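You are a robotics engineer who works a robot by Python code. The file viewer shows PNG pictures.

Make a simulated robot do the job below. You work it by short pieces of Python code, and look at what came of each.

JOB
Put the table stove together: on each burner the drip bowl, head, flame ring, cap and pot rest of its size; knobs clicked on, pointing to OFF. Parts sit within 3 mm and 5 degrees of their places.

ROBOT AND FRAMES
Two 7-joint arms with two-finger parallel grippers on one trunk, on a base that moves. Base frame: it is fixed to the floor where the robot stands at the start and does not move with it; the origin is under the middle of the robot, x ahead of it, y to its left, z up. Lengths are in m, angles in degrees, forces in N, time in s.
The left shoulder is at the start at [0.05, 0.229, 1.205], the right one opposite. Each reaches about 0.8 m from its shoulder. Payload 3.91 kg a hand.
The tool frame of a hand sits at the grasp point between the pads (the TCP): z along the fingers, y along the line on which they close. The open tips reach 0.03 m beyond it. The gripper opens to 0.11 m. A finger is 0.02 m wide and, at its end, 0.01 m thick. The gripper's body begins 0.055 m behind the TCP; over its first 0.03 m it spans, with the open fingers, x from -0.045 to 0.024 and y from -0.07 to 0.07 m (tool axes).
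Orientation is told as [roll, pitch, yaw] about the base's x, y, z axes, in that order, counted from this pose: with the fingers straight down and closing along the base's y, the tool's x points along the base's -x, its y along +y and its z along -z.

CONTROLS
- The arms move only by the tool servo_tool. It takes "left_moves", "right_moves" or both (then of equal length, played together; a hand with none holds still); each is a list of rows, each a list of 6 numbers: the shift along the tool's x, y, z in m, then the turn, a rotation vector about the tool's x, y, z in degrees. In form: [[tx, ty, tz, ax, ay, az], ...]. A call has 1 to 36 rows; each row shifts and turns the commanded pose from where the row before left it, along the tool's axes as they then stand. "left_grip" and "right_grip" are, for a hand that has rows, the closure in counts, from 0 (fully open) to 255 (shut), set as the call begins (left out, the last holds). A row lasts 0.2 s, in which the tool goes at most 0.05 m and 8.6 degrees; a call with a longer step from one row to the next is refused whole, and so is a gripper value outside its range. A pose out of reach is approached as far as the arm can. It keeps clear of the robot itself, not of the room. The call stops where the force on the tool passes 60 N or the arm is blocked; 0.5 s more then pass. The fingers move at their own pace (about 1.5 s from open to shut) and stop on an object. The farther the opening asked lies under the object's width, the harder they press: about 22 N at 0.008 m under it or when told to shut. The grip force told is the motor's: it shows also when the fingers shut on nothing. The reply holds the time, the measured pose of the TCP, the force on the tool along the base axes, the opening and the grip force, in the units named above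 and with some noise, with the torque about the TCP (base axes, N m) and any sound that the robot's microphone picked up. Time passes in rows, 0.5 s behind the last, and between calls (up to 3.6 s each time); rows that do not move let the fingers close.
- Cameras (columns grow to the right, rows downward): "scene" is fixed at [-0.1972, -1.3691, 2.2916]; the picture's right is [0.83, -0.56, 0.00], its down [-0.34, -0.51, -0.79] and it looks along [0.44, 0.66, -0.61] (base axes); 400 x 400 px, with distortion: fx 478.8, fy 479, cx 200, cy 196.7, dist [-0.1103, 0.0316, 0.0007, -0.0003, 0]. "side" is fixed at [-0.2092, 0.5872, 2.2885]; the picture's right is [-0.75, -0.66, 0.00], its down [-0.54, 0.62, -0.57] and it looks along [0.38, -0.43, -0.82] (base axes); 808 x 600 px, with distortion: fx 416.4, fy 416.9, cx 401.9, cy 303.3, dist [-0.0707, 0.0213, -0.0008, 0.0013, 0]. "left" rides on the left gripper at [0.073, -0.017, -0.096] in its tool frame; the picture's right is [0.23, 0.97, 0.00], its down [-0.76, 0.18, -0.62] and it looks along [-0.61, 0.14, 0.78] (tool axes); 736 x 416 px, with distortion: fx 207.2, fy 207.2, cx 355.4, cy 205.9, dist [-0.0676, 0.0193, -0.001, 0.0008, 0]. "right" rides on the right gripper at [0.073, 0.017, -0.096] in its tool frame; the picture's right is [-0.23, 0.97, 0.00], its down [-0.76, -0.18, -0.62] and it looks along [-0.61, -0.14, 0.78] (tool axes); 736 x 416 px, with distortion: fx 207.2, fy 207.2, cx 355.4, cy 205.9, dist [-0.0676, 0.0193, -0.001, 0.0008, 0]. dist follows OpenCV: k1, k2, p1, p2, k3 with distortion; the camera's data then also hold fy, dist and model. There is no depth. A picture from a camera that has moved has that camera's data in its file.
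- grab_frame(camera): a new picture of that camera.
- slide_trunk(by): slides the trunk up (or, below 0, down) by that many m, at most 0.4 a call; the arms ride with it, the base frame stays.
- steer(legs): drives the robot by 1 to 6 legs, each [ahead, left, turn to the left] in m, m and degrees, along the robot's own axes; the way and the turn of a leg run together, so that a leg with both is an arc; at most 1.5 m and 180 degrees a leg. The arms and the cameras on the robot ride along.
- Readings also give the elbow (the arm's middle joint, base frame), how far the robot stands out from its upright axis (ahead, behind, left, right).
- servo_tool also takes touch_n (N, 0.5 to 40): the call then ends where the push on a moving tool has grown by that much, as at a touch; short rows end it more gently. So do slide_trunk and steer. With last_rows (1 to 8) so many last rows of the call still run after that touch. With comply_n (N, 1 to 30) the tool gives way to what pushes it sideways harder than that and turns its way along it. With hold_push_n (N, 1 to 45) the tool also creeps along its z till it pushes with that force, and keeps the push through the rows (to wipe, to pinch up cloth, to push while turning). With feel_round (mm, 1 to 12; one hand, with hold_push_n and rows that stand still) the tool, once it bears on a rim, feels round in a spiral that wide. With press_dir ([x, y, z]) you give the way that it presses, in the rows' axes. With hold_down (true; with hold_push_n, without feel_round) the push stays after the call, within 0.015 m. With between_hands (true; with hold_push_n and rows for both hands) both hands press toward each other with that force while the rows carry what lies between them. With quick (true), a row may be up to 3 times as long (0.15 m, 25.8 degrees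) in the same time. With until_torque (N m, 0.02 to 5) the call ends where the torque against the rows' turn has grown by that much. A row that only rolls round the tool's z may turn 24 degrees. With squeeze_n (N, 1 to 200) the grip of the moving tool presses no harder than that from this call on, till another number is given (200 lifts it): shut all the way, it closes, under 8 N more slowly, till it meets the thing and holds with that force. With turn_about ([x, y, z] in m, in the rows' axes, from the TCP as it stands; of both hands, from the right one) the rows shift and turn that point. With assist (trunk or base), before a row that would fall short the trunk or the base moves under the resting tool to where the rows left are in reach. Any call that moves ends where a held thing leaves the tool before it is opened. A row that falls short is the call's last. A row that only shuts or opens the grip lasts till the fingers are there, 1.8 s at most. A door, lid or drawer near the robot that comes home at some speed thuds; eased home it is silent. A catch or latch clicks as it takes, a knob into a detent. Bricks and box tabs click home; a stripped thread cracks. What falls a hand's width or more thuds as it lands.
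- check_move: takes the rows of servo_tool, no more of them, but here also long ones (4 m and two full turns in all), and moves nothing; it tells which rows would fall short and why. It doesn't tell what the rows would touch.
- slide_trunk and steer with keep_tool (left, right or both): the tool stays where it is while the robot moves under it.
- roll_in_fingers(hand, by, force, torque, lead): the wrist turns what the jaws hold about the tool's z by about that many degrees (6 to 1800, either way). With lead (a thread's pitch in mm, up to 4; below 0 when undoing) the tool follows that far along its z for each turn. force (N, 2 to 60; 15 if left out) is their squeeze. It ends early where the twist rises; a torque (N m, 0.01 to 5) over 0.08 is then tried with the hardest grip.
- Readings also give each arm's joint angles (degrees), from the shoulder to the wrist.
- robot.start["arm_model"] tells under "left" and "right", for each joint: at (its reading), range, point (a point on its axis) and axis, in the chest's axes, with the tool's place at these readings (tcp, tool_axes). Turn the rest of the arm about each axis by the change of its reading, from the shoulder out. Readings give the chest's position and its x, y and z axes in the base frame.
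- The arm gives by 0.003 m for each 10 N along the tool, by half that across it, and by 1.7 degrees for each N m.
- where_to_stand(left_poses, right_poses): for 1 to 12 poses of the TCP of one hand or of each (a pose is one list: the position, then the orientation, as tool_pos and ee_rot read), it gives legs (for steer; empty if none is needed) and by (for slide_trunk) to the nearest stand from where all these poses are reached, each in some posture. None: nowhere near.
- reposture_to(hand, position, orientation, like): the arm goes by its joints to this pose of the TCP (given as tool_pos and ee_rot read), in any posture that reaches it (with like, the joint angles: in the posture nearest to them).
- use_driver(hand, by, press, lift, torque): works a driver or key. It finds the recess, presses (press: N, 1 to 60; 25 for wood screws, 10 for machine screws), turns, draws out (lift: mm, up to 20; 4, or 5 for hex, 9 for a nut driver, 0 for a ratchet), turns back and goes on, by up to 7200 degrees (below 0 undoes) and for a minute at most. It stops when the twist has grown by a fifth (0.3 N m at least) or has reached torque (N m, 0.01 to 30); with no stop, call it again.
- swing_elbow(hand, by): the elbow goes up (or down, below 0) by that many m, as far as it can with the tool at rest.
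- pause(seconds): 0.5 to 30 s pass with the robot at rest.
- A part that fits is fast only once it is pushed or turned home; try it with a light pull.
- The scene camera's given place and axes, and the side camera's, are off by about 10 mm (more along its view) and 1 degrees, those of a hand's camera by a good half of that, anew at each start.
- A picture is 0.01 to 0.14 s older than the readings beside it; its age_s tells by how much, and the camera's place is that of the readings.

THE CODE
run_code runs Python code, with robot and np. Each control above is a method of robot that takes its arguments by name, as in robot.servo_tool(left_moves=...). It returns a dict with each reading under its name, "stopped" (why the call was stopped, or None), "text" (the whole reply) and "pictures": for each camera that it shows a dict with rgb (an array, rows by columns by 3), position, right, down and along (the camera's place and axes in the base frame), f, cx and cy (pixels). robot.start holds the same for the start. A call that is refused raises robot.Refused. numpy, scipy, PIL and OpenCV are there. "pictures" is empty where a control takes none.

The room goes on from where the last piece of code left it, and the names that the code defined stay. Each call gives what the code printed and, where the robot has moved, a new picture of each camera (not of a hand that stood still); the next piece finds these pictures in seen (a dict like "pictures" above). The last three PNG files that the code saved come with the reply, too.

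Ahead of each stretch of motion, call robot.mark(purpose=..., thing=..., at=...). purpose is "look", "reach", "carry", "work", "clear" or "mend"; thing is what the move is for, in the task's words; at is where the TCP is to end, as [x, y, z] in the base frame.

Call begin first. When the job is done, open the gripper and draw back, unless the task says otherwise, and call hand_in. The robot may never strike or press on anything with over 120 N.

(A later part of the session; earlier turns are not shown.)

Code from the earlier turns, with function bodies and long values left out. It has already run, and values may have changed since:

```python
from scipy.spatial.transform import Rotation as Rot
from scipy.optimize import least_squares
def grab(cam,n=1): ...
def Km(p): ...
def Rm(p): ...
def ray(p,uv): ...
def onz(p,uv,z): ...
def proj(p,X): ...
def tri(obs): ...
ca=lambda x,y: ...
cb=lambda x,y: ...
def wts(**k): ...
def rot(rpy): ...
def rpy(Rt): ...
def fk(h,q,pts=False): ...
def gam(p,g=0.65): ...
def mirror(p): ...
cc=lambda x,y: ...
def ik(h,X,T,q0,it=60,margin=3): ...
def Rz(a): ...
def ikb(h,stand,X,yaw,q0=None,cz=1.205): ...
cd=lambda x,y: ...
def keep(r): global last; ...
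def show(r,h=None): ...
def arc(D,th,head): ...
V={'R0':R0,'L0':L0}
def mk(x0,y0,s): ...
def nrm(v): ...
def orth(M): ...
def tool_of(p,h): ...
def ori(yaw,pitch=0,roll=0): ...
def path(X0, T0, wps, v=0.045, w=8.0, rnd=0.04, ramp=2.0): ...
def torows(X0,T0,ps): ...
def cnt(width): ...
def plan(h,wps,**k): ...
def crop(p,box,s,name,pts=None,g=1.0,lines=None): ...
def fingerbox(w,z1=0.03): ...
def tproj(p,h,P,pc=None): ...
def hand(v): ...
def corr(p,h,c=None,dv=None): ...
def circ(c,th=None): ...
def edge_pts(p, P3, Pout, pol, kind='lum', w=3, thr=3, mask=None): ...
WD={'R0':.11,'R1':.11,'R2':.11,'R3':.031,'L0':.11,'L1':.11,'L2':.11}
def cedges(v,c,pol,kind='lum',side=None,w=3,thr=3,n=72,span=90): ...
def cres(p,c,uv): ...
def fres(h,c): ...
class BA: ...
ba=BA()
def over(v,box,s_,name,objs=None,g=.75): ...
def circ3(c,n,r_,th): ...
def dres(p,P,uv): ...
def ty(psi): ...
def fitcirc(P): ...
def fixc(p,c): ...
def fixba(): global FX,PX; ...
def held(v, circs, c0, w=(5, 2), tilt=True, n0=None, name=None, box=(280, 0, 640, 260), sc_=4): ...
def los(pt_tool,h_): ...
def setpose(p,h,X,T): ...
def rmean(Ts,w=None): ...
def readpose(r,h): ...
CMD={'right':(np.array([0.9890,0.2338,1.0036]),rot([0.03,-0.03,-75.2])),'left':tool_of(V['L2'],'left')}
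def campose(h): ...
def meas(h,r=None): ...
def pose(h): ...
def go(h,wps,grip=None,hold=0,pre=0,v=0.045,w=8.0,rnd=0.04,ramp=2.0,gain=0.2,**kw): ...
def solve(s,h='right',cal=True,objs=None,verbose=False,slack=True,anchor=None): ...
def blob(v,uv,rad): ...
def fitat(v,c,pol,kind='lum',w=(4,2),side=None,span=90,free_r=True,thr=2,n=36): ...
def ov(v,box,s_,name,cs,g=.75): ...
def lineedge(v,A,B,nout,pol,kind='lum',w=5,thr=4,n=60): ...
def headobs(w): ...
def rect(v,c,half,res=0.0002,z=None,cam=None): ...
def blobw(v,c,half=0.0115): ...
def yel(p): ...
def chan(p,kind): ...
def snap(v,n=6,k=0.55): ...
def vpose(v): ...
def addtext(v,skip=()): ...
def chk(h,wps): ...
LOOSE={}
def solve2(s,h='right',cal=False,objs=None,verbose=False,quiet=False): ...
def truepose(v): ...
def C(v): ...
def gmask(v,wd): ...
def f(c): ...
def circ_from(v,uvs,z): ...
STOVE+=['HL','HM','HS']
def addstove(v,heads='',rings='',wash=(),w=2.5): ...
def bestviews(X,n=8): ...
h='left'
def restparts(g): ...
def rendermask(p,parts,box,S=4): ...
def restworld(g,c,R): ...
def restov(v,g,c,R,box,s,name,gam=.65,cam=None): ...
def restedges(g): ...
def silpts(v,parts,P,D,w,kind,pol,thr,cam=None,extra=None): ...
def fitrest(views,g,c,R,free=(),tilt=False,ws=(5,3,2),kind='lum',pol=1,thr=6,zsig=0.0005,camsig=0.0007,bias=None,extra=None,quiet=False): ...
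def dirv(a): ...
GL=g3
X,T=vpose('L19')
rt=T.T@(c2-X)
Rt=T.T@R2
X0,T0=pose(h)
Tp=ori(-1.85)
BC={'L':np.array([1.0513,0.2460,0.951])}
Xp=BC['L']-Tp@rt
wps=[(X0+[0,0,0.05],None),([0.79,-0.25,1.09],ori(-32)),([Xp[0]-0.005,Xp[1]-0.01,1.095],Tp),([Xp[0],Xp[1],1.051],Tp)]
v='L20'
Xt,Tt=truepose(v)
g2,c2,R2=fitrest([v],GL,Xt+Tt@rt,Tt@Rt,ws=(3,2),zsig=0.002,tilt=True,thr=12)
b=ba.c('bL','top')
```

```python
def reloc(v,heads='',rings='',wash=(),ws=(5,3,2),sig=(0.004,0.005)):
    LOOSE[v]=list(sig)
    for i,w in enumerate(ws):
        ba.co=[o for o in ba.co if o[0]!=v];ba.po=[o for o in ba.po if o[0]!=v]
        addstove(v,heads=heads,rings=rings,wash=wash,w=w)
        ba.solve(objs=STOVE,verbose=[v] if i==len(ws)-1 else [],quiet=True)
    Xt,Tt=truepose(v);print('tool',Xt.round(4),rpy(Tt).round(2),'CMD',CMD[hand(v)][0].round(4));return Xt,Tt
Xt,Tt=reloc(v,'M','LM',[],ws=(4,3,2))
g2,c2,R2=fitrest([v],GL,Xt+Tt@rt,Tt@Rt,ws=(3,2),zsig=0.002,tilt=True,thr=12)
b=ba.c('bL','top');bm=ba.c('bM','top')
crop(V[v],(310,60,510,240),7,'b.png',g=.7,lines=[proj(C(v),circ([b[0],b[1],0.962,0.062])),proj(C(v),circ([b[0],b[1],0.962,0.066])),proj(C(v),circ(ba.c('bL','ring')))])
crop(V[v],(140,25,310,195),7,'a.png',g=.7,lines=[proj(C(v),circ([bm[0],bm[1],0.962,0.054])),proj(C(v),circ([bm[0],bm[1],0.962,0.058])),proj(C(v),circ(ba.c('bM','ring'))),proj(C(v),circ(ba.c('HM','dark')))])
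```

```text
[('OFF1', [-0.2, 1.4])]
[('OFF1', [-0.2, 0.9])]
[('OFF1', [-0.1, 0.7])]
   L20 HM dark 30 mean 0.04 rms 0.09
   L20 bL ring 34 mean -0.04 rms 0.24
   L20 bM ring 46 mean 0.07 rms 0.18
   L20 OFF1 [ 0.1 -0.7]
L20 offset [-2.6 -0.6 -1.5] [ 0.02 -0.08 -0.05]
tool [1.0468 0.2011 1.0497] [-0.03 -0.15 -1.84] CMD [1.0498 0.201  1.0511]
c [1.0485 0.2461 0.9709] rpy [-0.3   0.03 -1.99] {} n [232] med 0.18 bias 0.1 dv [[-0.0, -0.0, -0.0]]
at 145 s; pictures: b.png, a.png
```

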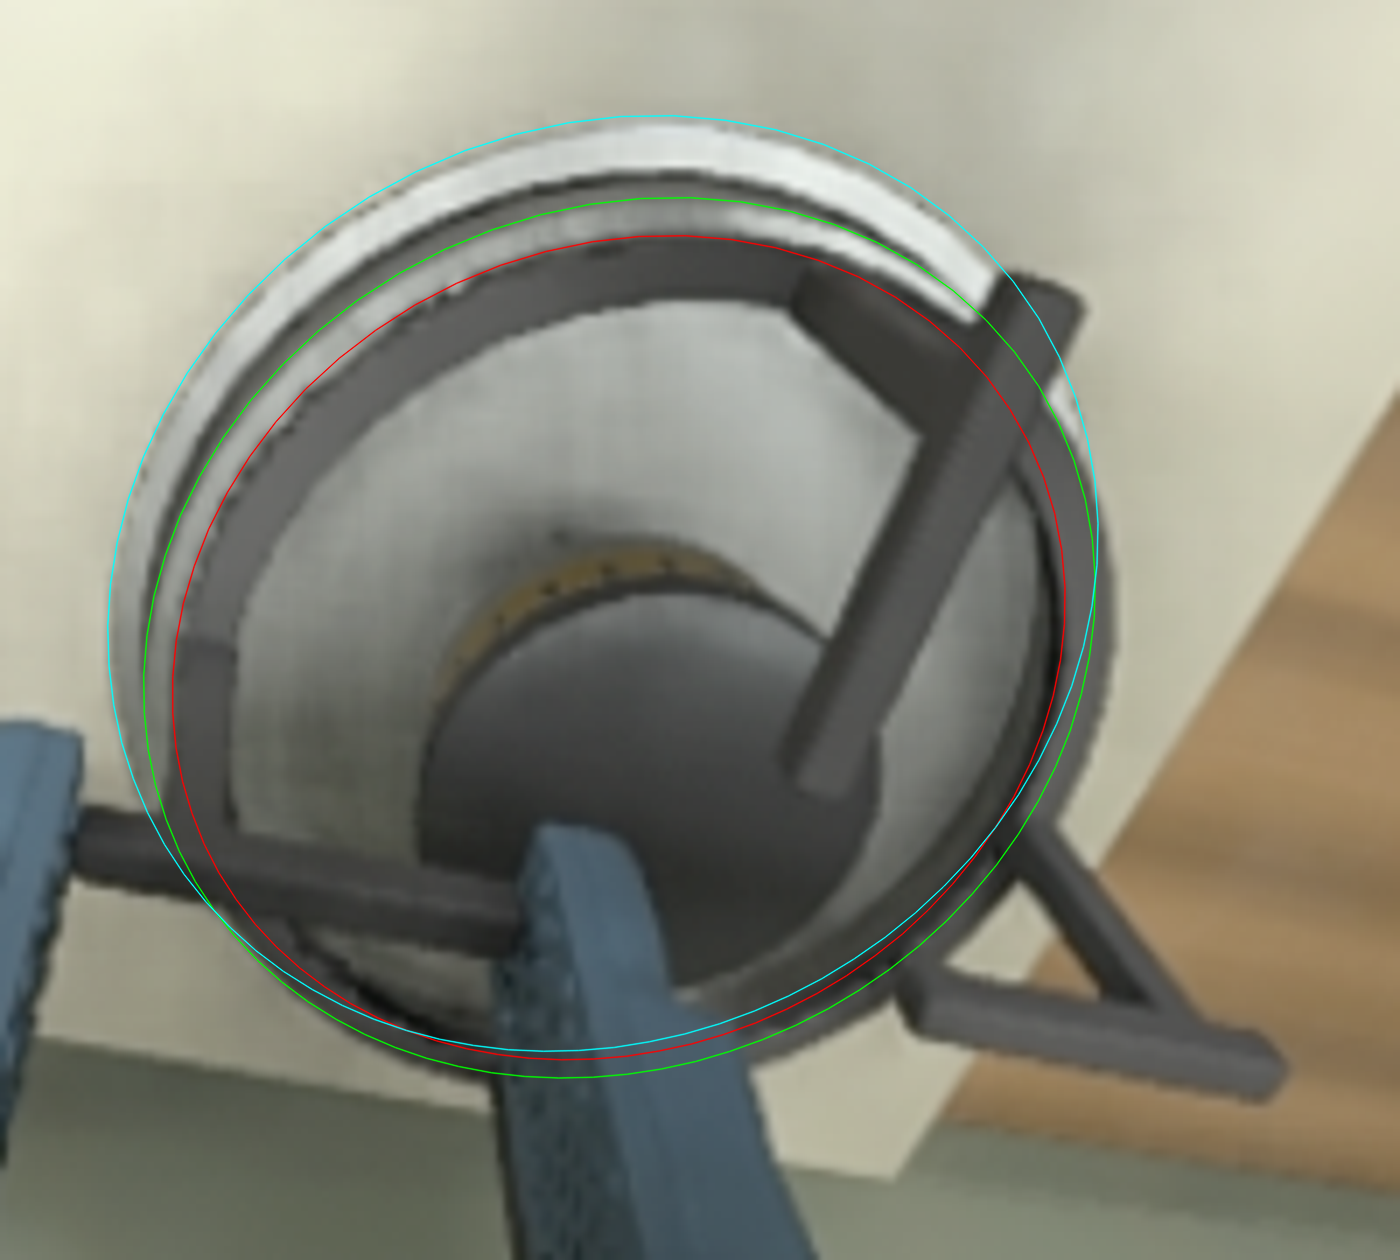

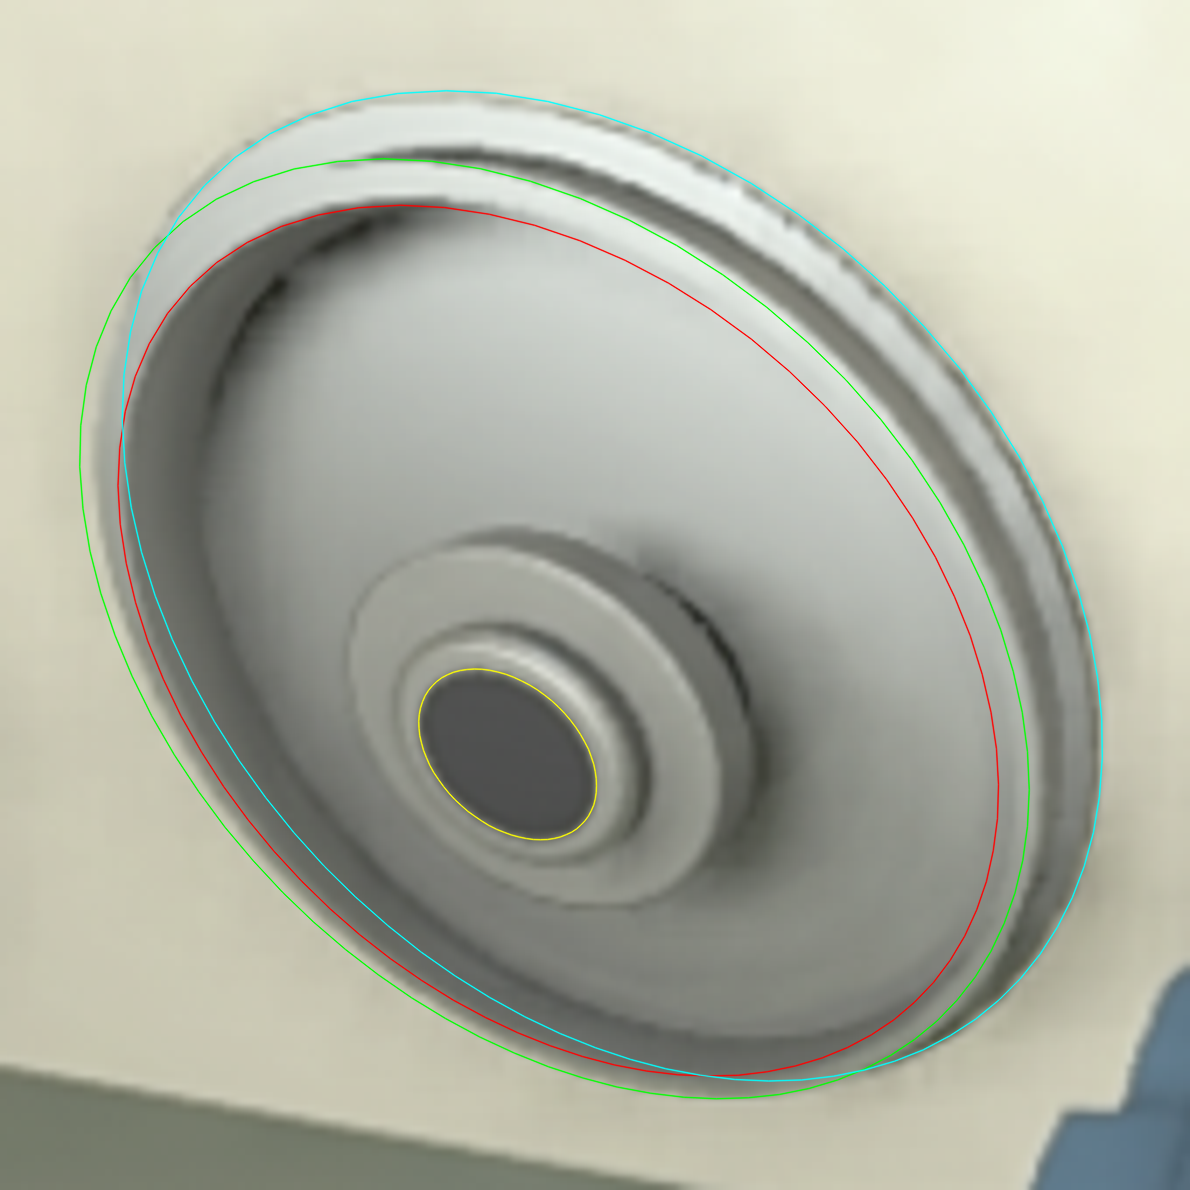

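```python
for vv in('L16','L10'):
    reloc(vv,'M','LM',[2],ws=(3,2))
    p=C(vv);th=np.radians(np.r_[np.arange(-130,-60,4),np.arange(-50,30,4),np.arange(30,100,4)]-25)
    c=np.array([1.0513,0.2461,0.962,0.062])
    for w in(3,2):
        e=edge_pts(p,circ(c,th),circ(c+[0,0,0,.001],th),1,'lum',w,4,gmask(vv,WD[vv]))
        s=least_squares(lambda x:cres(p,[x[0],x[1],0.962,x[2]],e),c[[0,1,3]],x_scale=1e-3,loss='cauchy',f_scale=.3);c[[0,1,3]]=s.x
    print(vv,c.round(4),len(e),np.median(abs(s.fun)))
    ov(vv,(275,50,440,215),7,vv+'.png',[(c,e),([c[0],c[1],0.962,0.0657],None)])
```

```text
[('OFF2', [0.2, 0.0])]
[('OFF2', [0.2, 0.0])]
   L16 HM dark 30 mean -0.04 rms 0.18
   L16 bL ring 37 mean -0.05 rms 0.38
   L16 bM ring 33 mean -0.02 rms 0.15
   L16 k2 wash 18 mean 0.01 rms 0.07
   L16 OFF2 [-0.2 -0. ]
L16 offset [ 0.   0.4 -1.4] [-0.11 -0.02 -0.31]
tool [1.0515 0.2459 1.0607] [ -0.34  -0.09 -25.43] CMD [1.0498 0.201  1.0511]
L16 [1.0525 0.2468 0.962  0.0628] 43 0.18651428062152658
[('OFF2', [0.2, 0.0])]
[('OFF2', [0.2, 0.1])]
   L10 HM dark 30 mean -0.09 rms 0.21
   L10 bL ring 40 mean -0.11 rms 0.49
   L10 bM ring 33 mean -0.01 rms 0.11
   L10 k2 wash 18 mean 0.04 rms 0.12
   L10 OFF2 [-0.2 -0.1]
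L10 offset [ 0.4 -1.  -1.8] [-0.07 -0.09 -0.22]
tool [1.048  0.2438 1.0576] [ -0.12  -0.08 -25.16] CMD [1.0498 0.201  1.0511]
L10 [1.0521 0.2469 0.962  0.0628] 37 0.09079660051892398
at 145 s; pictures: L16.png, L10.png
```

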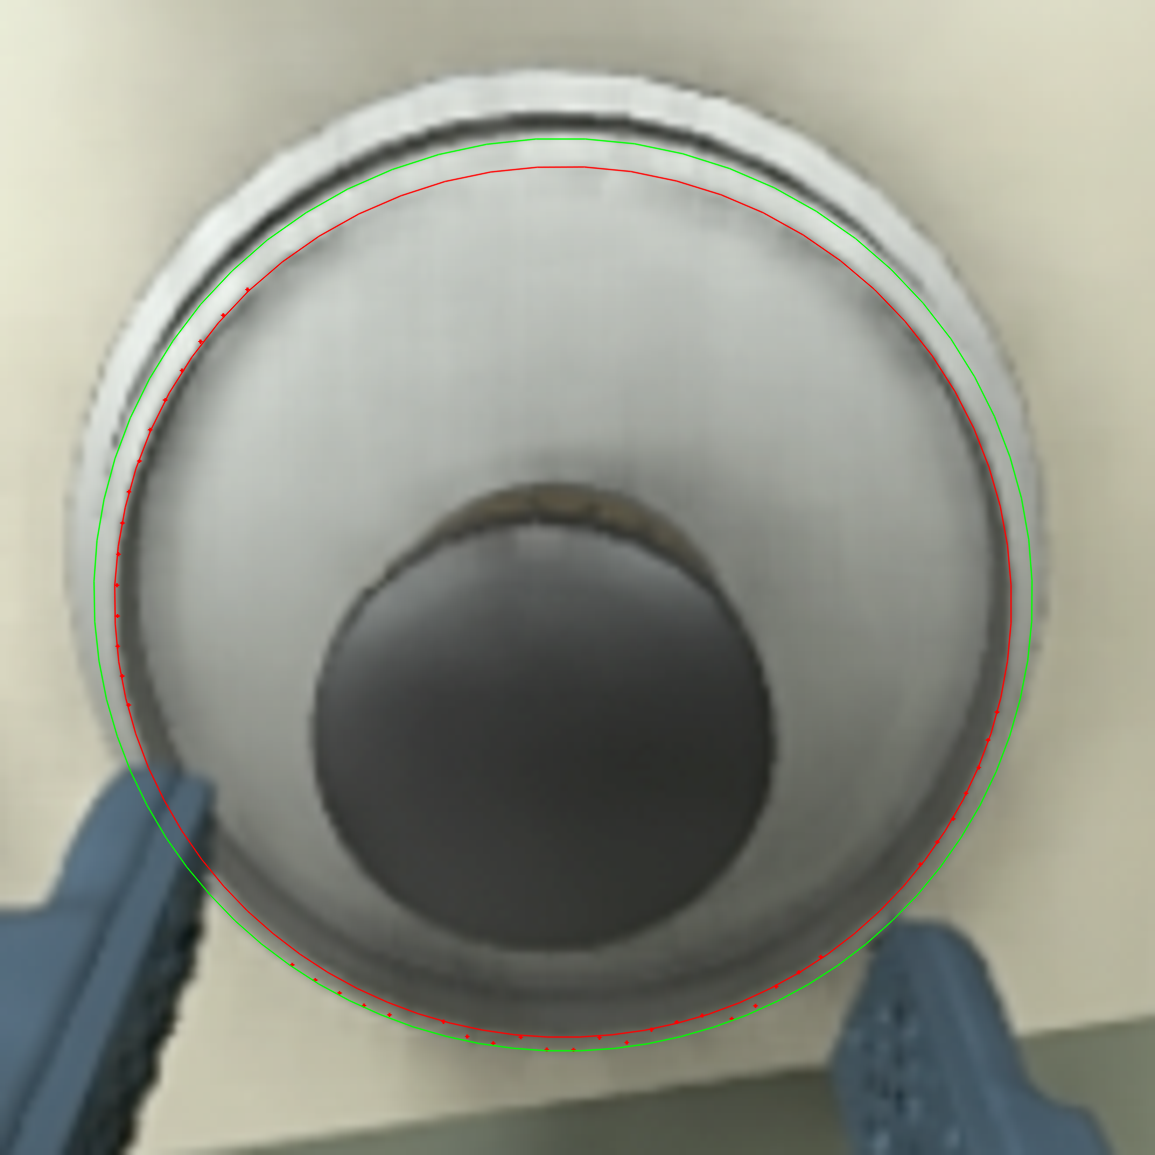

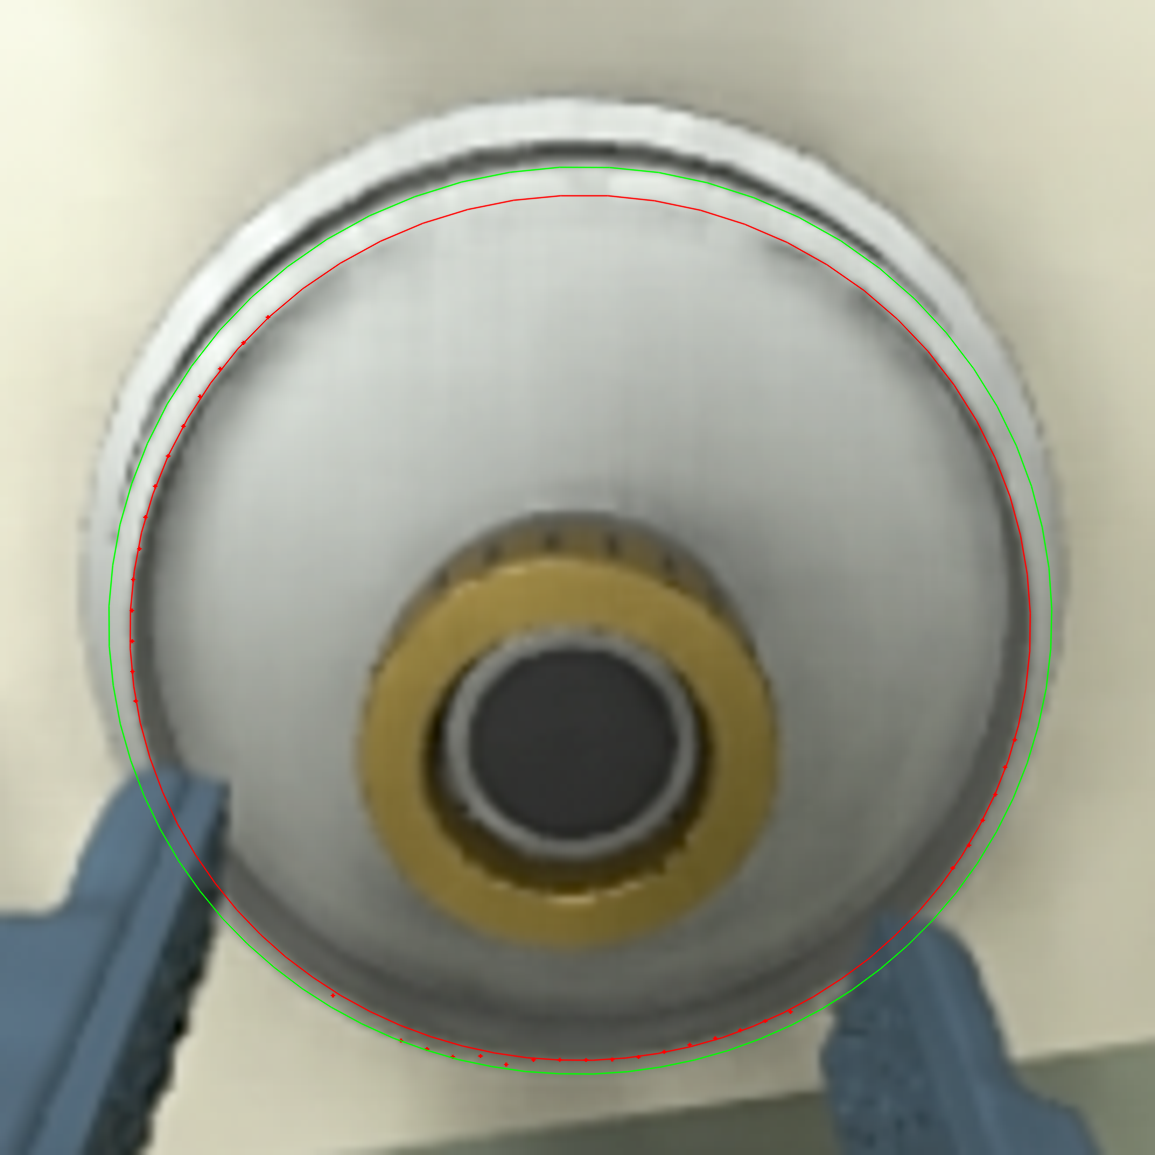

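```python
X0,T0=pose(h);d=np.array([0.0032,0.0005,0])
go(h,[(X0+d+[0,0,-0.002],None),(X0+d+[0,0,-0.027],None)],v=0.004,ramp=0,rnd=0.001,touch_n=5)
snap('L21',8);v='L21'
Xt,Tt=reloc(v,'M','LM',[],ws=(6,4,2))
g2,c2,R2=fitrest([v],GL,Xt+Tt@rt,Tt@Rt,ws=(3,2),zsig=0.002,tilt=True,thr=12)
crop(V[v],(310,60,510,240),7,'a.png',g=.7)
```

```text
t146.6 8rows cmd [1.053  0.2015 1.0403] [-0.  -0.  -1.8] meas-cmd [ 0.5 -1.1 -0. ] [-0.  -0.1  0.1] F [0.2, 0.2, -1.9] M [-0.09, 0.04, 0.01] w 0.0457 gf 21.6 
    q [103.0, 93.1, -89.3, 32.7, 78.1, -96.6, 5.0] chest [0.235, 0.0635, 1.1997]
    ["stopped in row 6 (left hand): the force on the tool changed by as much as was asked; the commanded pose now lies on the row's line, as far along as the tool got"]
[('OFF1', [0.7, 2.4])]
[('OFF1', [-0.1, 0.7])]
[('OFF1', [-0.1, 0.5])]
   L21 HM dark 30 mean -0.01 rms 0.09
   L21 bL ring 39 mean -0.11 rms 0.36
   L21 bM ring 46 mean 0.06 rms 0.22
   L21 OFF1 [ 0.2 -0.6]
L21 offset [-1.1 -0.9 -1.2] [ 0.08 -0.08 -0.11]
tool [1.0521 0.2001 1.0391] [ 0.04 -0.15 -1.9 ] CMD [1.053  0.2015 1.0403]
c [1.0551 0.2451 0.9606] rpy [-0.24 -1.47 -1.98] {} n [222] med 0.17 bias -0.06 dv [[0.0, 0.0, 0.0]]
at 147 s; pictures: scene, left, side, a.png
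```

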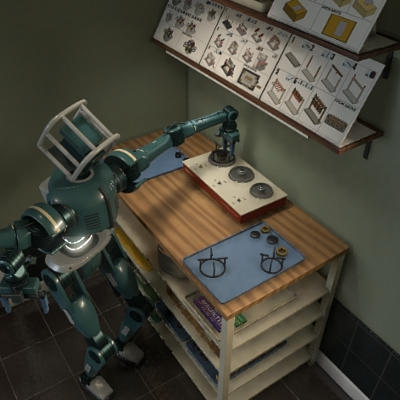

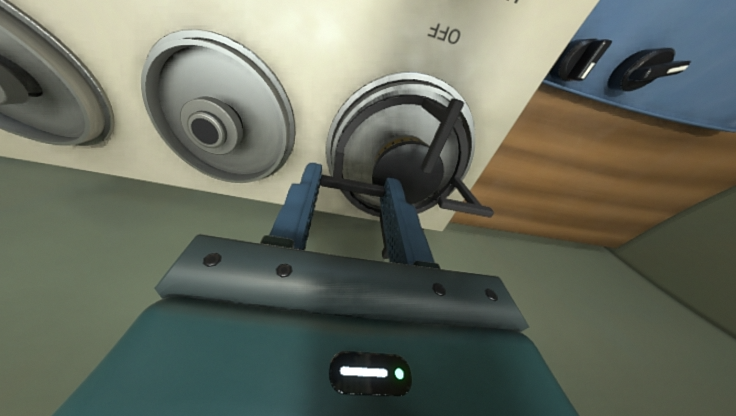

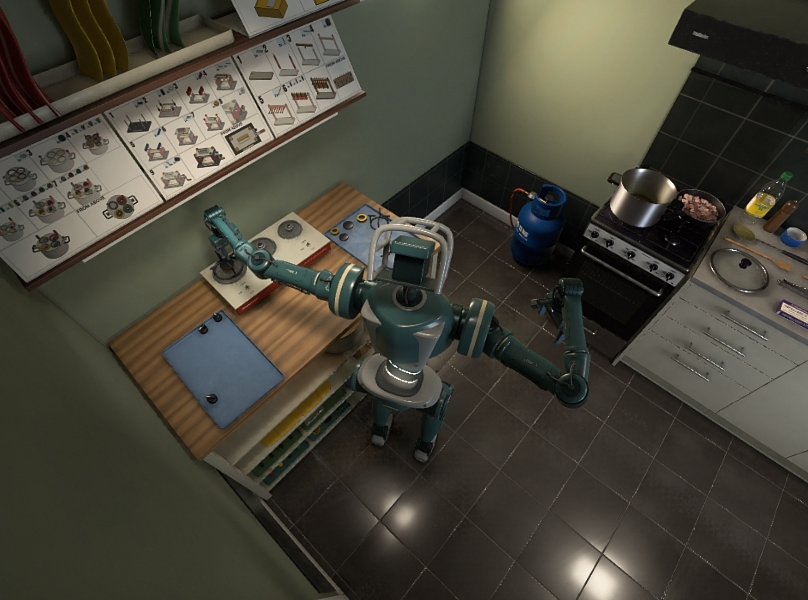

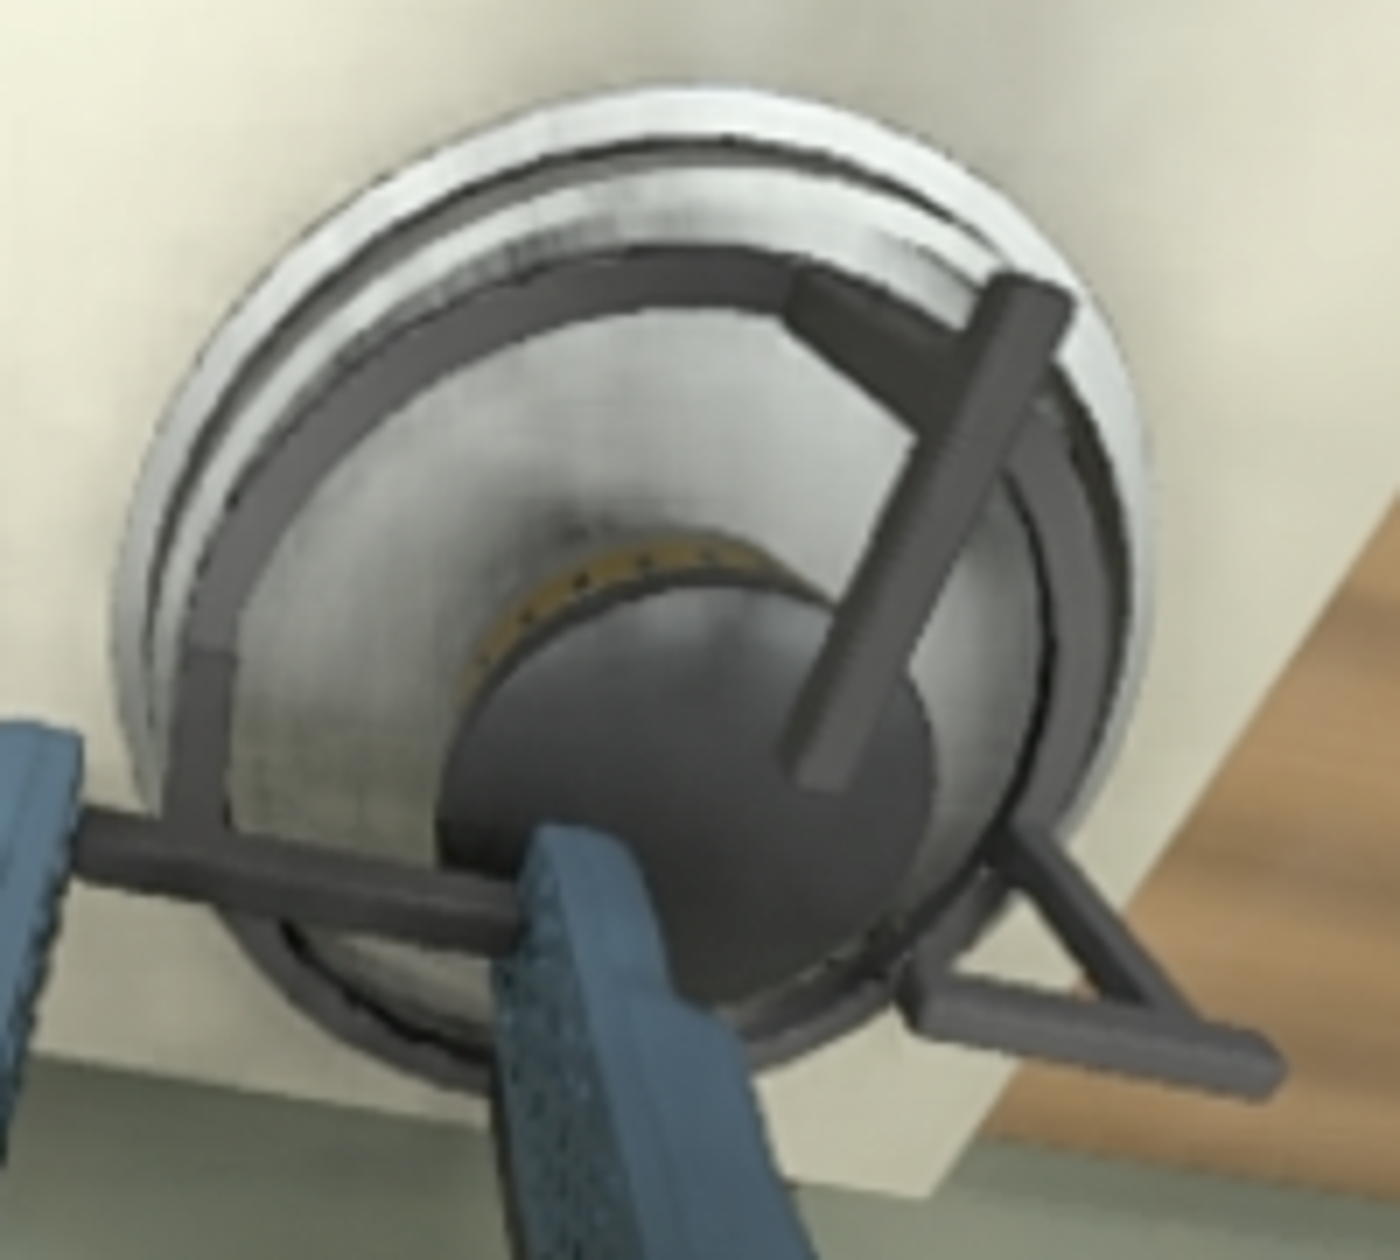

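```python
rt=Tt.T@(c2-Xt);Rt=Tt.T@R2
X0,T0=pose(h);dR=Rot.from_euler('y',1.2,degrees=True).as_matrix()
T1=dR@T0;X1=X0+T0@rt-T1@rt+np.array([-0.0033,0.0013,0.001])
print(X1-X0)
go(h,[(X1,T1)],v=0.004,ramp=0)
snap('L22',8);v='L22'
Xt,Tt=reloc(v,'M','LM',[],ws=(5,3,2))
g2,c2,R2=fitrest([v],GL,Xt+Tt@rt,Tt@Rt,ws=(3,2),zsig=0.002,tilt=True,thr=12)
crop(V[v],(310,60,510,240),7,'a.png',g=.7)
```

```text
[-0.00165438  0.0013      0.00103962]
t147.2 1rows cmd [1.0513 0.2026 1.0413] [-0.1  1.1 -1.8] meas-cmd [ 0.1 -1.1 -0.3] [-0.  -0.2  0.1] F [-0.6, -0.2, -1.9] M [-0.11, 0.01, -0.02] w 0.0457 gf 21.7 
    q [102.9, 92.3, -89.1, 30.9, 78.0, -97.6, 4.1] chest [0.2352, 0.0635, 1.1998]
[('OFF1', [0.5, 1.7])]
[('OFF1', [-0.1, 0.4])]
[('OFF1', [-0.2, 0.5])]
   L22 HM dark 30 mean 0.00 rms 0.09
   L22 bL ring 34 mean -0.04 rms 0.28
   L22 bM ring 46 mean 0.03 rms 0.19
   L22 OFF1 [ 0.2 -0.4]
L22 offset [-1.  -0.4 -1.9] [ 0.1  -0.07 -0.05]
tool [1.0504 0.2017 1.0393] [ 0.03  1.   -1.84] CMD [1.0513 0.2026 1.0413]
c [1.051  0.2461 0.962 ] rpy [-0.37 -0.41 -2.46] {} n [237] med 0.4 bias 0.44 dv [[0.0, -0.0, 0.0]]
at 147 s; pictures: scene, side, a.png
```

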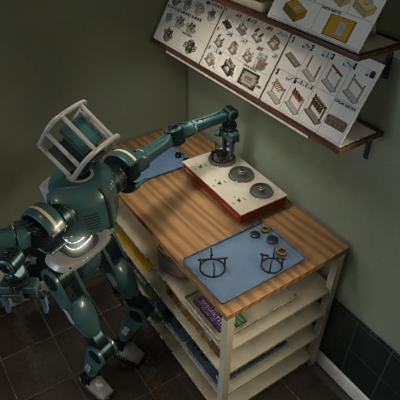

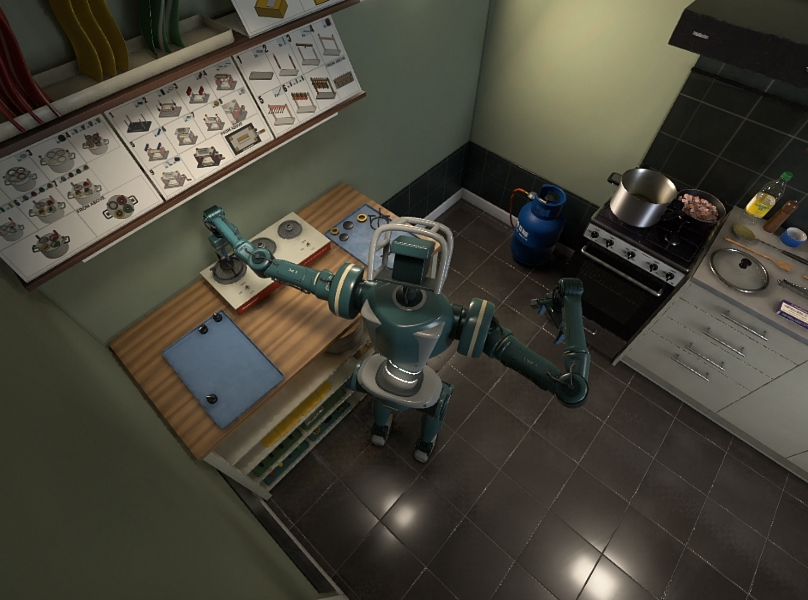

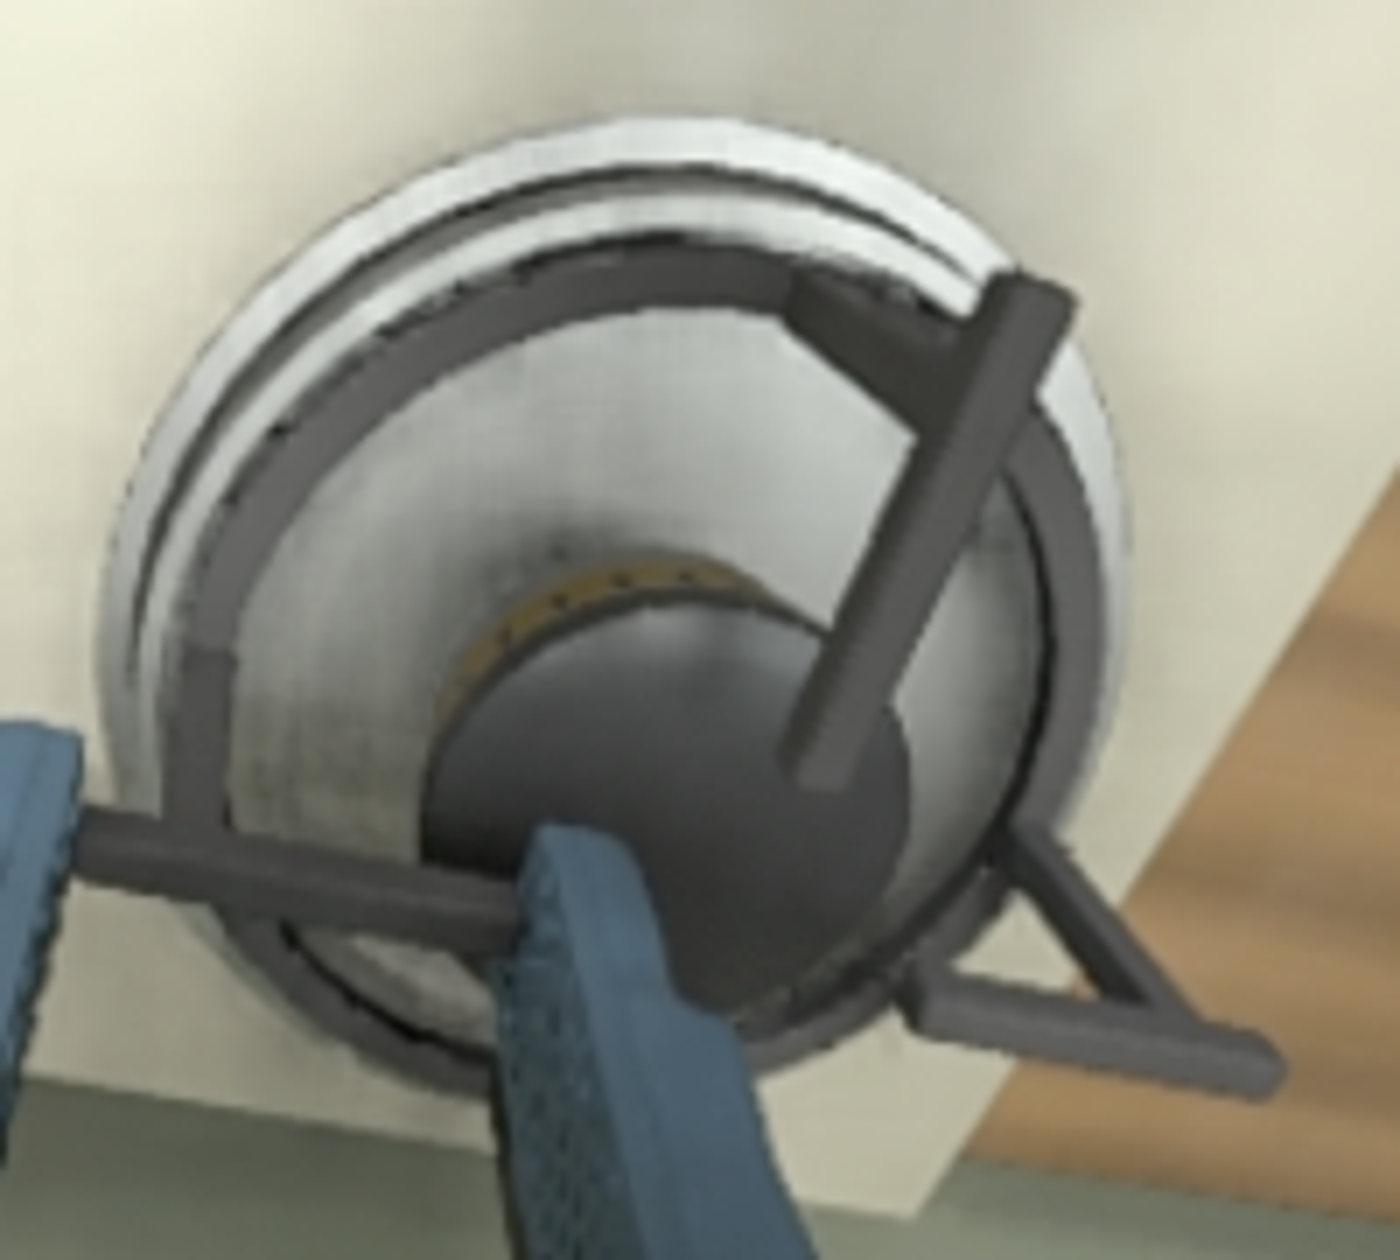

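```python
print(Xt+Tt@rt)
X0,T0=pose(h)
go(h,[(X0+[0,0,-0.018],None)],v=0.004,ramp=0,touch_n=5)
snap('L23',8);v='L23'
Xt,Tt=reloc(v,'M','LM',[],ws=(5,3,2));print(Xt+Tt@rt)
g2,c2,R2=fitrest([v],GL,Xt+Tt@rt,Tt@Rt,ws=(3,2),zsig=0.002,tilt=True,thr=12,bias=0.1)
crop(V[v],(310,60,510,240),7,'a.png',g=.7)
```

```text
[1.05174681 0.24679121 0.96074597]
t148.8 5rows cmd [1.0513 0.2026 1.0288] [-0.1  1.1 -1.8] meas-cmd [-0.6 -0.1 -0. ] [-0.  -0.1  0. ] F [-0.7, 0.4, -1.3] M [-0.07, 0.0, 0.01] w 0.0457 gf 22.1 
    q [100.7, 92.9, -91.5, 31.7, 82.0, -95.4, 4.6] chest [0.2349, 0.0635, 1.1996]
    ["stopped in row 5 (left hand): the force on the tool changed by as much as was asked; the commanded pose now lies on the row's line, as far along as the tool got"]
[('OFF1', [1.3, 1.7])]
[('OFF1', [0.0, 0.1])]
[('OFF1', [-0.1, 0.2])]
   L23 HM dark 30 mean 0.03 rms 0.10
   L23 bL ring 35 mean -0.00 rms 0.32
   L23 bM ring 46 mean 0.05 rms 0.18
   L23 OFF1 [ 0.1 -0.2]
L23 offset [-1.  -0.9 -1.8] [ 0.1  -0.12 -0.05]
tool [1.05   0.2017 1.027 ] [ 0.04  0.99 -1.85] CMD [1.0513 0.2026 1.0288]
[1.05134866 0.24675378 0.94852235]
c [1.051  0.2469 0.9495] rpy [ 0.17  0.16 -2.05] {} n [163] med 0.2 bias 0.1 dv [[-0.0, 0.0, 0.0]]
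at 149 s; pictures: scene, left, side, a.png
```

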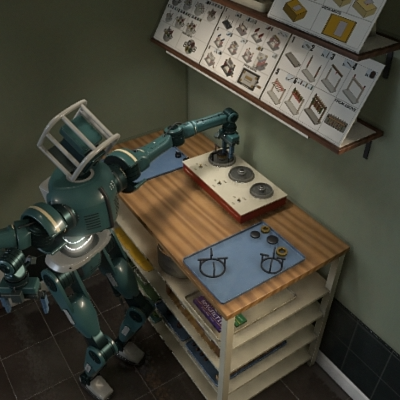

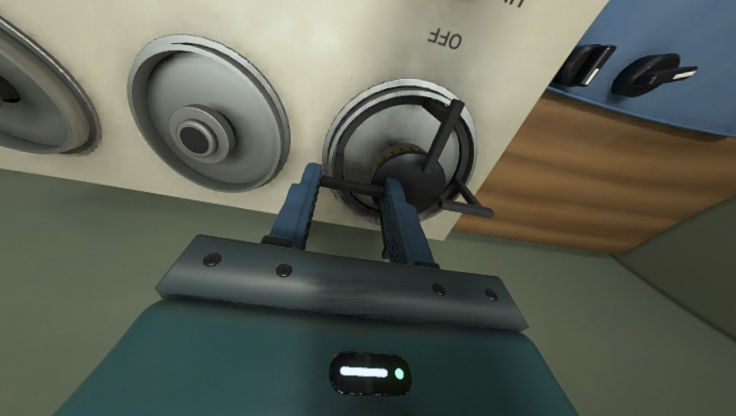

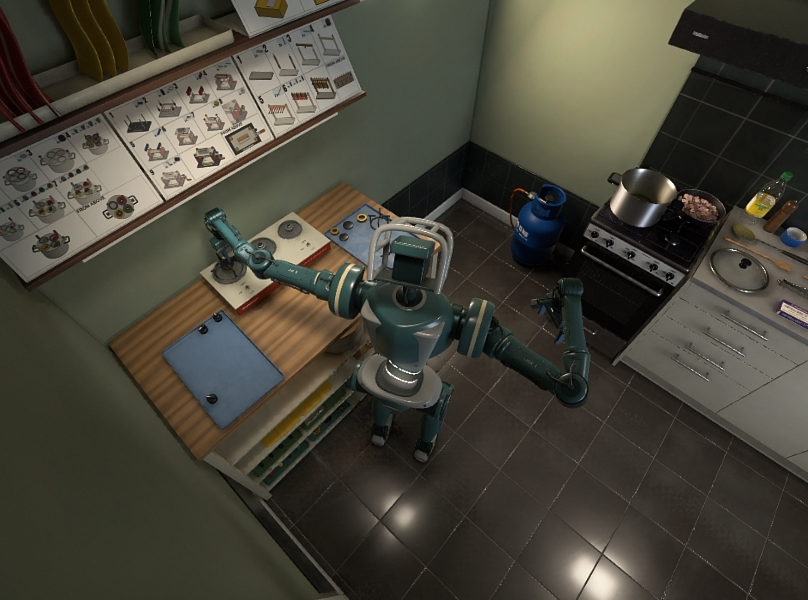

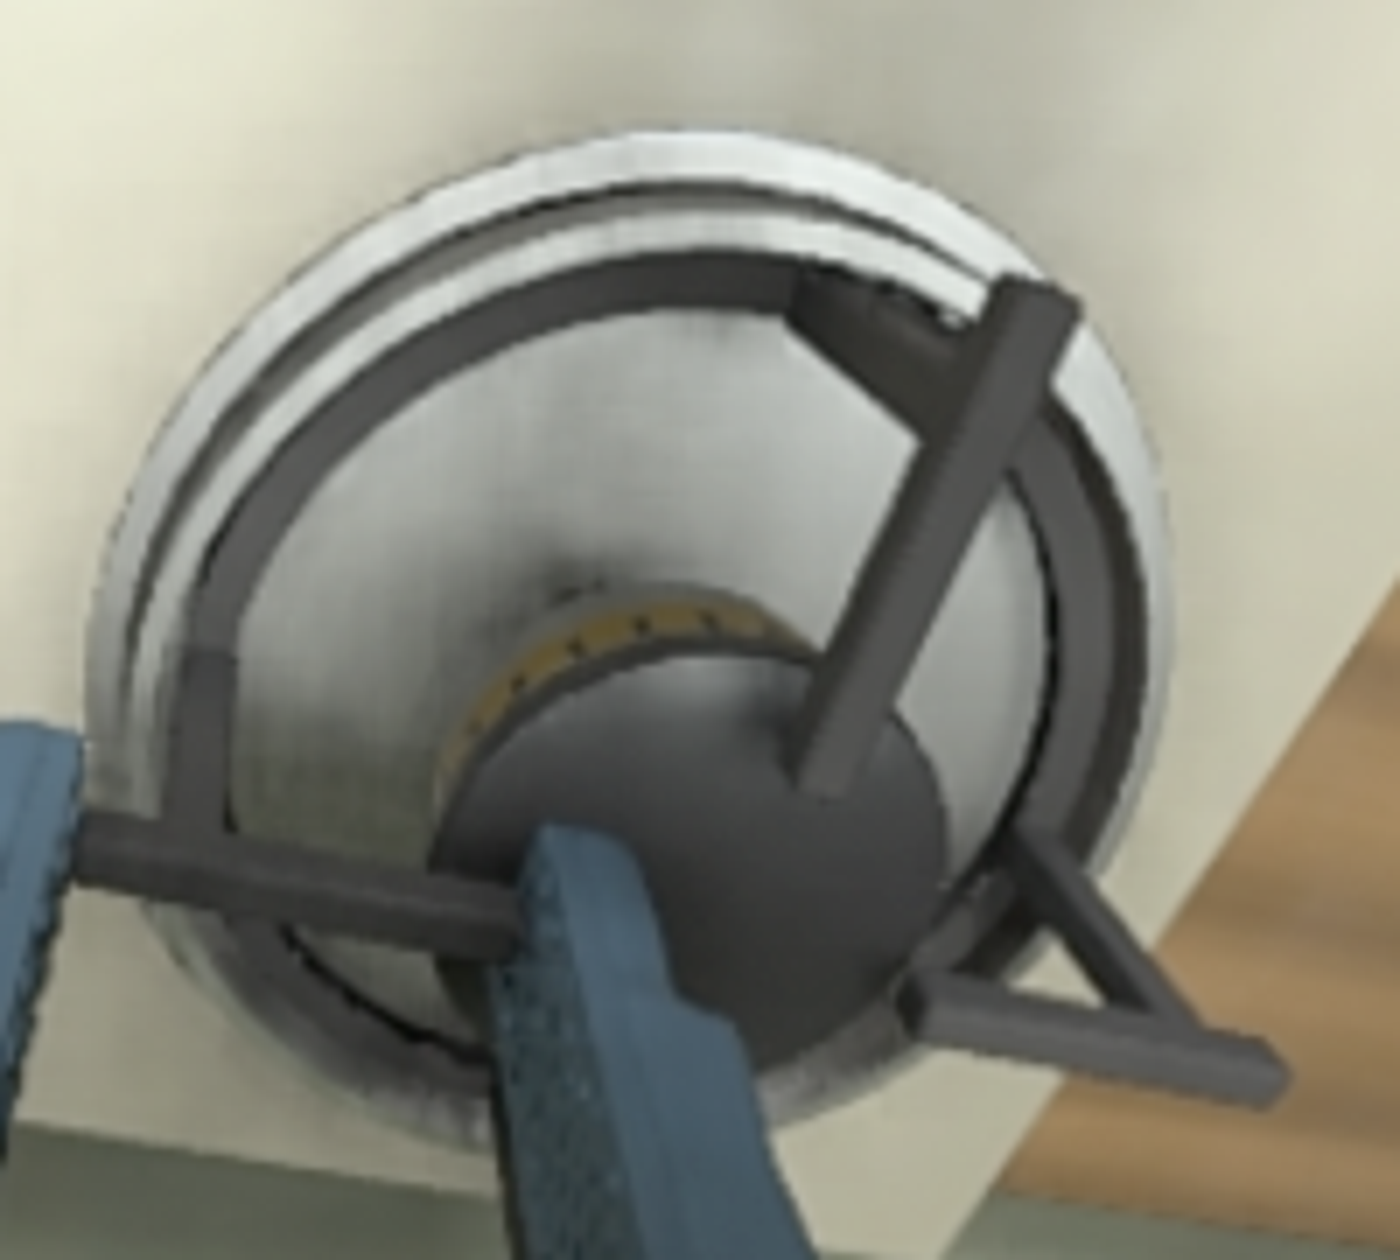

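```python
X0,T0=pose(h)
robot.mark(purpose='clear',thing='large pot rest',at=(X0+[0,0,.045]).tolist())
go(h,[(X0+[0,0,.045],ori(-1.85))],grip=cnt(0.060),pre=2,ramp=1.5)
snap('L24',8)
crop(V['L24'],(300,50,510,230),6,'a.png',g=.7)
q0=np.array(last['left_joint angles'],float)
print([j['range'] for j in robot.start['arm_model']['left']['joints']] if 'joints' in robot.start['arm_model']['left'] else robot.start['arm_model']['left'].keys())
print({k:last[k] for k in last if 'elbow' in k or 'stands' in k})
for hd in(-84,-88,-92,-96):
    st=(0.2345,0.0635,hd);print(hd)
    for nm,X,yw in [('ringM',(0.90,-0.385,0.917),-52),('M',(1.046,0.081,1.01),-25),('Mhi',(1.046,0.081,1.08),-25),('S',(1.04,-0.074,1.01),-25),('restS',(0.79,-0.44,0.959),-52),('restM',(0.60,-0.33,0.959),-30),('capM',(0.9135,-0.306,0.917),-45)]:
        print('   ',nm,ikb(h,st,X,yw,q0))
```

```text
t150.4 5rows cmd [1.051  0.2026 1.0736] [ 0.  -0.  -1.8] meas-cmd [-1.5  0.1 -1. ] [ 0.  -0.1  0.1] F [-0.2, 0.2, -0.3] M [0.01, 0.01, -0.02] w 0.0606 gf 0.1 
    q [105.4, 92.5, -80.3, 33.2, 68.3, -102.7, 4.3] chest [0.2349, 0.0634, 1.1998]
dict_keys(['at', 'range', 'point', 'axis', 'slides', 'tcp', 'tool_axes'])
{'left_elbow': [0.7567, 0.2145, 1.2018], 'right_elbow': [-0.2641, -0.0479, 1.2478], 'stands out': [0.295, 0.295, 0.855, 0.568]}
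-84
    ringM (array([  79.,   43., -105.,    8.,  111.,  -79.,   -4.]), np.float64(0.0013), array([ 0.69, -0.18,  1.16]))
    M (array([101., 110., -92.,  44.,  81., -93.,  -7.]), np.float64(0.0001), array([0.75, 0.15, 1.19]))
    Mhi (array([ 106.,  107.,  -74.,   42.,   63., -107.,  -10.]), np.float64(0.0002), array([0.76, 0.14, 1.19]))
    S (array([ 97.,  94., -97.,  42.,  90., -90.,   8.]), np.float64(0.0001), array([0.78, 0.07, 1.2 ]))
    restS (array([  89.,   49., -104.,   45.,  100.,  -80.,   27.]), np.float64(0.0), array([ 0.71, -0.15,  1.2 ]))
    restM (array([  97.,   65., -110.,  107.,   89.,  -77.,   96.]), np.float64(0.0003), array([ 0.75, -0.08,  1.22]))
    capM (array([  88.,   69., -111.,   49.,  105.,  -72.,   17.]), np.float64(0.0), array([ 0.76, -0.06,  1.19]))
-88
    ringM (array([  82.,   57., -107.,   26.,  110.,  -76.,    4.]), np.float64(0.0002), array([ 0.72, -0.15,  1.17]))
    M (array([103., 114., -89.,  42.,  77., -95., -10.]), np.float64(0.0001), array([0.75, 0.14, 1.18]))
    Mhi (array([ 103.,  110.,  -68.,   40.,   60., -107.,  -13.]), np.float64(0.0001), array([0.76, 0.12, 1.19]))
    S (array([ 99., 100., -96.,  43.,  87., -91.,   6.]), np.float64(0.0), array([0.77, 0.06, 1.2 ]))
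    restS (array([  91.,   58., -105.,   51.,   99.,  -79.,   29.]), np.float64(0.0), array([ 0.72, -0.15,  1.2 ]))
    restM (array([  98.,   72., -110.,  111.,   88.,  -78.,   96.]), np.float64(0.0001), array([ 0.76, -0.08,  1.21]))
    capM (array([  89.,   76., -112.,   53.,  104.,  -72.,   18.]), np.float64(0.0002), array([ 0.76, -0.06,  1.2 ]))
-92
    ringM (array([  84.,   65., -109.,   34.,  110.,  -74.,    6.]), np.float64(0.0002), array([ 0.73, -0.15,  1.18]))
    M (array([103., 118., -85.,  38.,  73., -95., -14.]), np.float64(0.0), array([0.75, 0.12, 1.18]))
    Mhi (array([ 100.,  114.,  -63.,   36.,   57., -107.,  -17.]), np.float64(0.0001), array([0.76, 0.1 , 1.19]))
    S (array([100., 105., -94.,  42.,  84., -92.,   4.]), np.float64(0.0), array([0.77, 0.05, 1.19]))
    restS (array([  92.,   65., -106.,   56.,   99.,  -79.,   30.]), np.float64(0.0001), array([ 0.73, -0.15,  1.2 ]))
    restM (array([  99.,   79., -111.,  114.,   87.,  -78.,   97.]), np.float64(0.0), array([ 0.76, -0.08,  1.21]))
    capM (array([  91.,   83., -113.,   56.,  103.,  -72.,   18.]), np.float64(0.0001), array([ 0.76, -0.06,  1.2 ]))
-96
    ringM (array([  85.,   73., -111.,   39.,  110.,  -73.,    7.]), np.float64(0.0), array([ 0.74, -0.15,  1.19]))
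    M (array([102., 121., -81.,  33.,  70., -95., -18.]), np.float64(0.0002), array([0.75, 0.1 , 1.18]))
    Mhi (array([  95.,  117.,  -59.,   30.,   57., -105.,  -21.]), np.float64(0.0001), array([0.75, 0.09, 1.2 ]))
    S (array([102., 110., -92.,  40.,  80., -93.,   1.]), np.float64(0.0002), array([0.76, 0.04, 1.19]))
    restS (array([  93.,   73., -106.,   61.,   98.,  -79.,   31.]), np.float64(0.0), array([ 0.73, -0.15,  1.21]))
    restM (array([ 100.,   86., -111.,  117.,   85.,  -80.,   97.]), np.float64(0.0), array([ 0.76, -0.08,  1.2 ]))
    capM (array([  92.,   90., -114.,   58.,  102.,  -72.,   17.]), np.float64(0.0), array([ 0.76, -0.06,  1.2 ]))
at 150 s; pictures: scene, left, side, a.png
```

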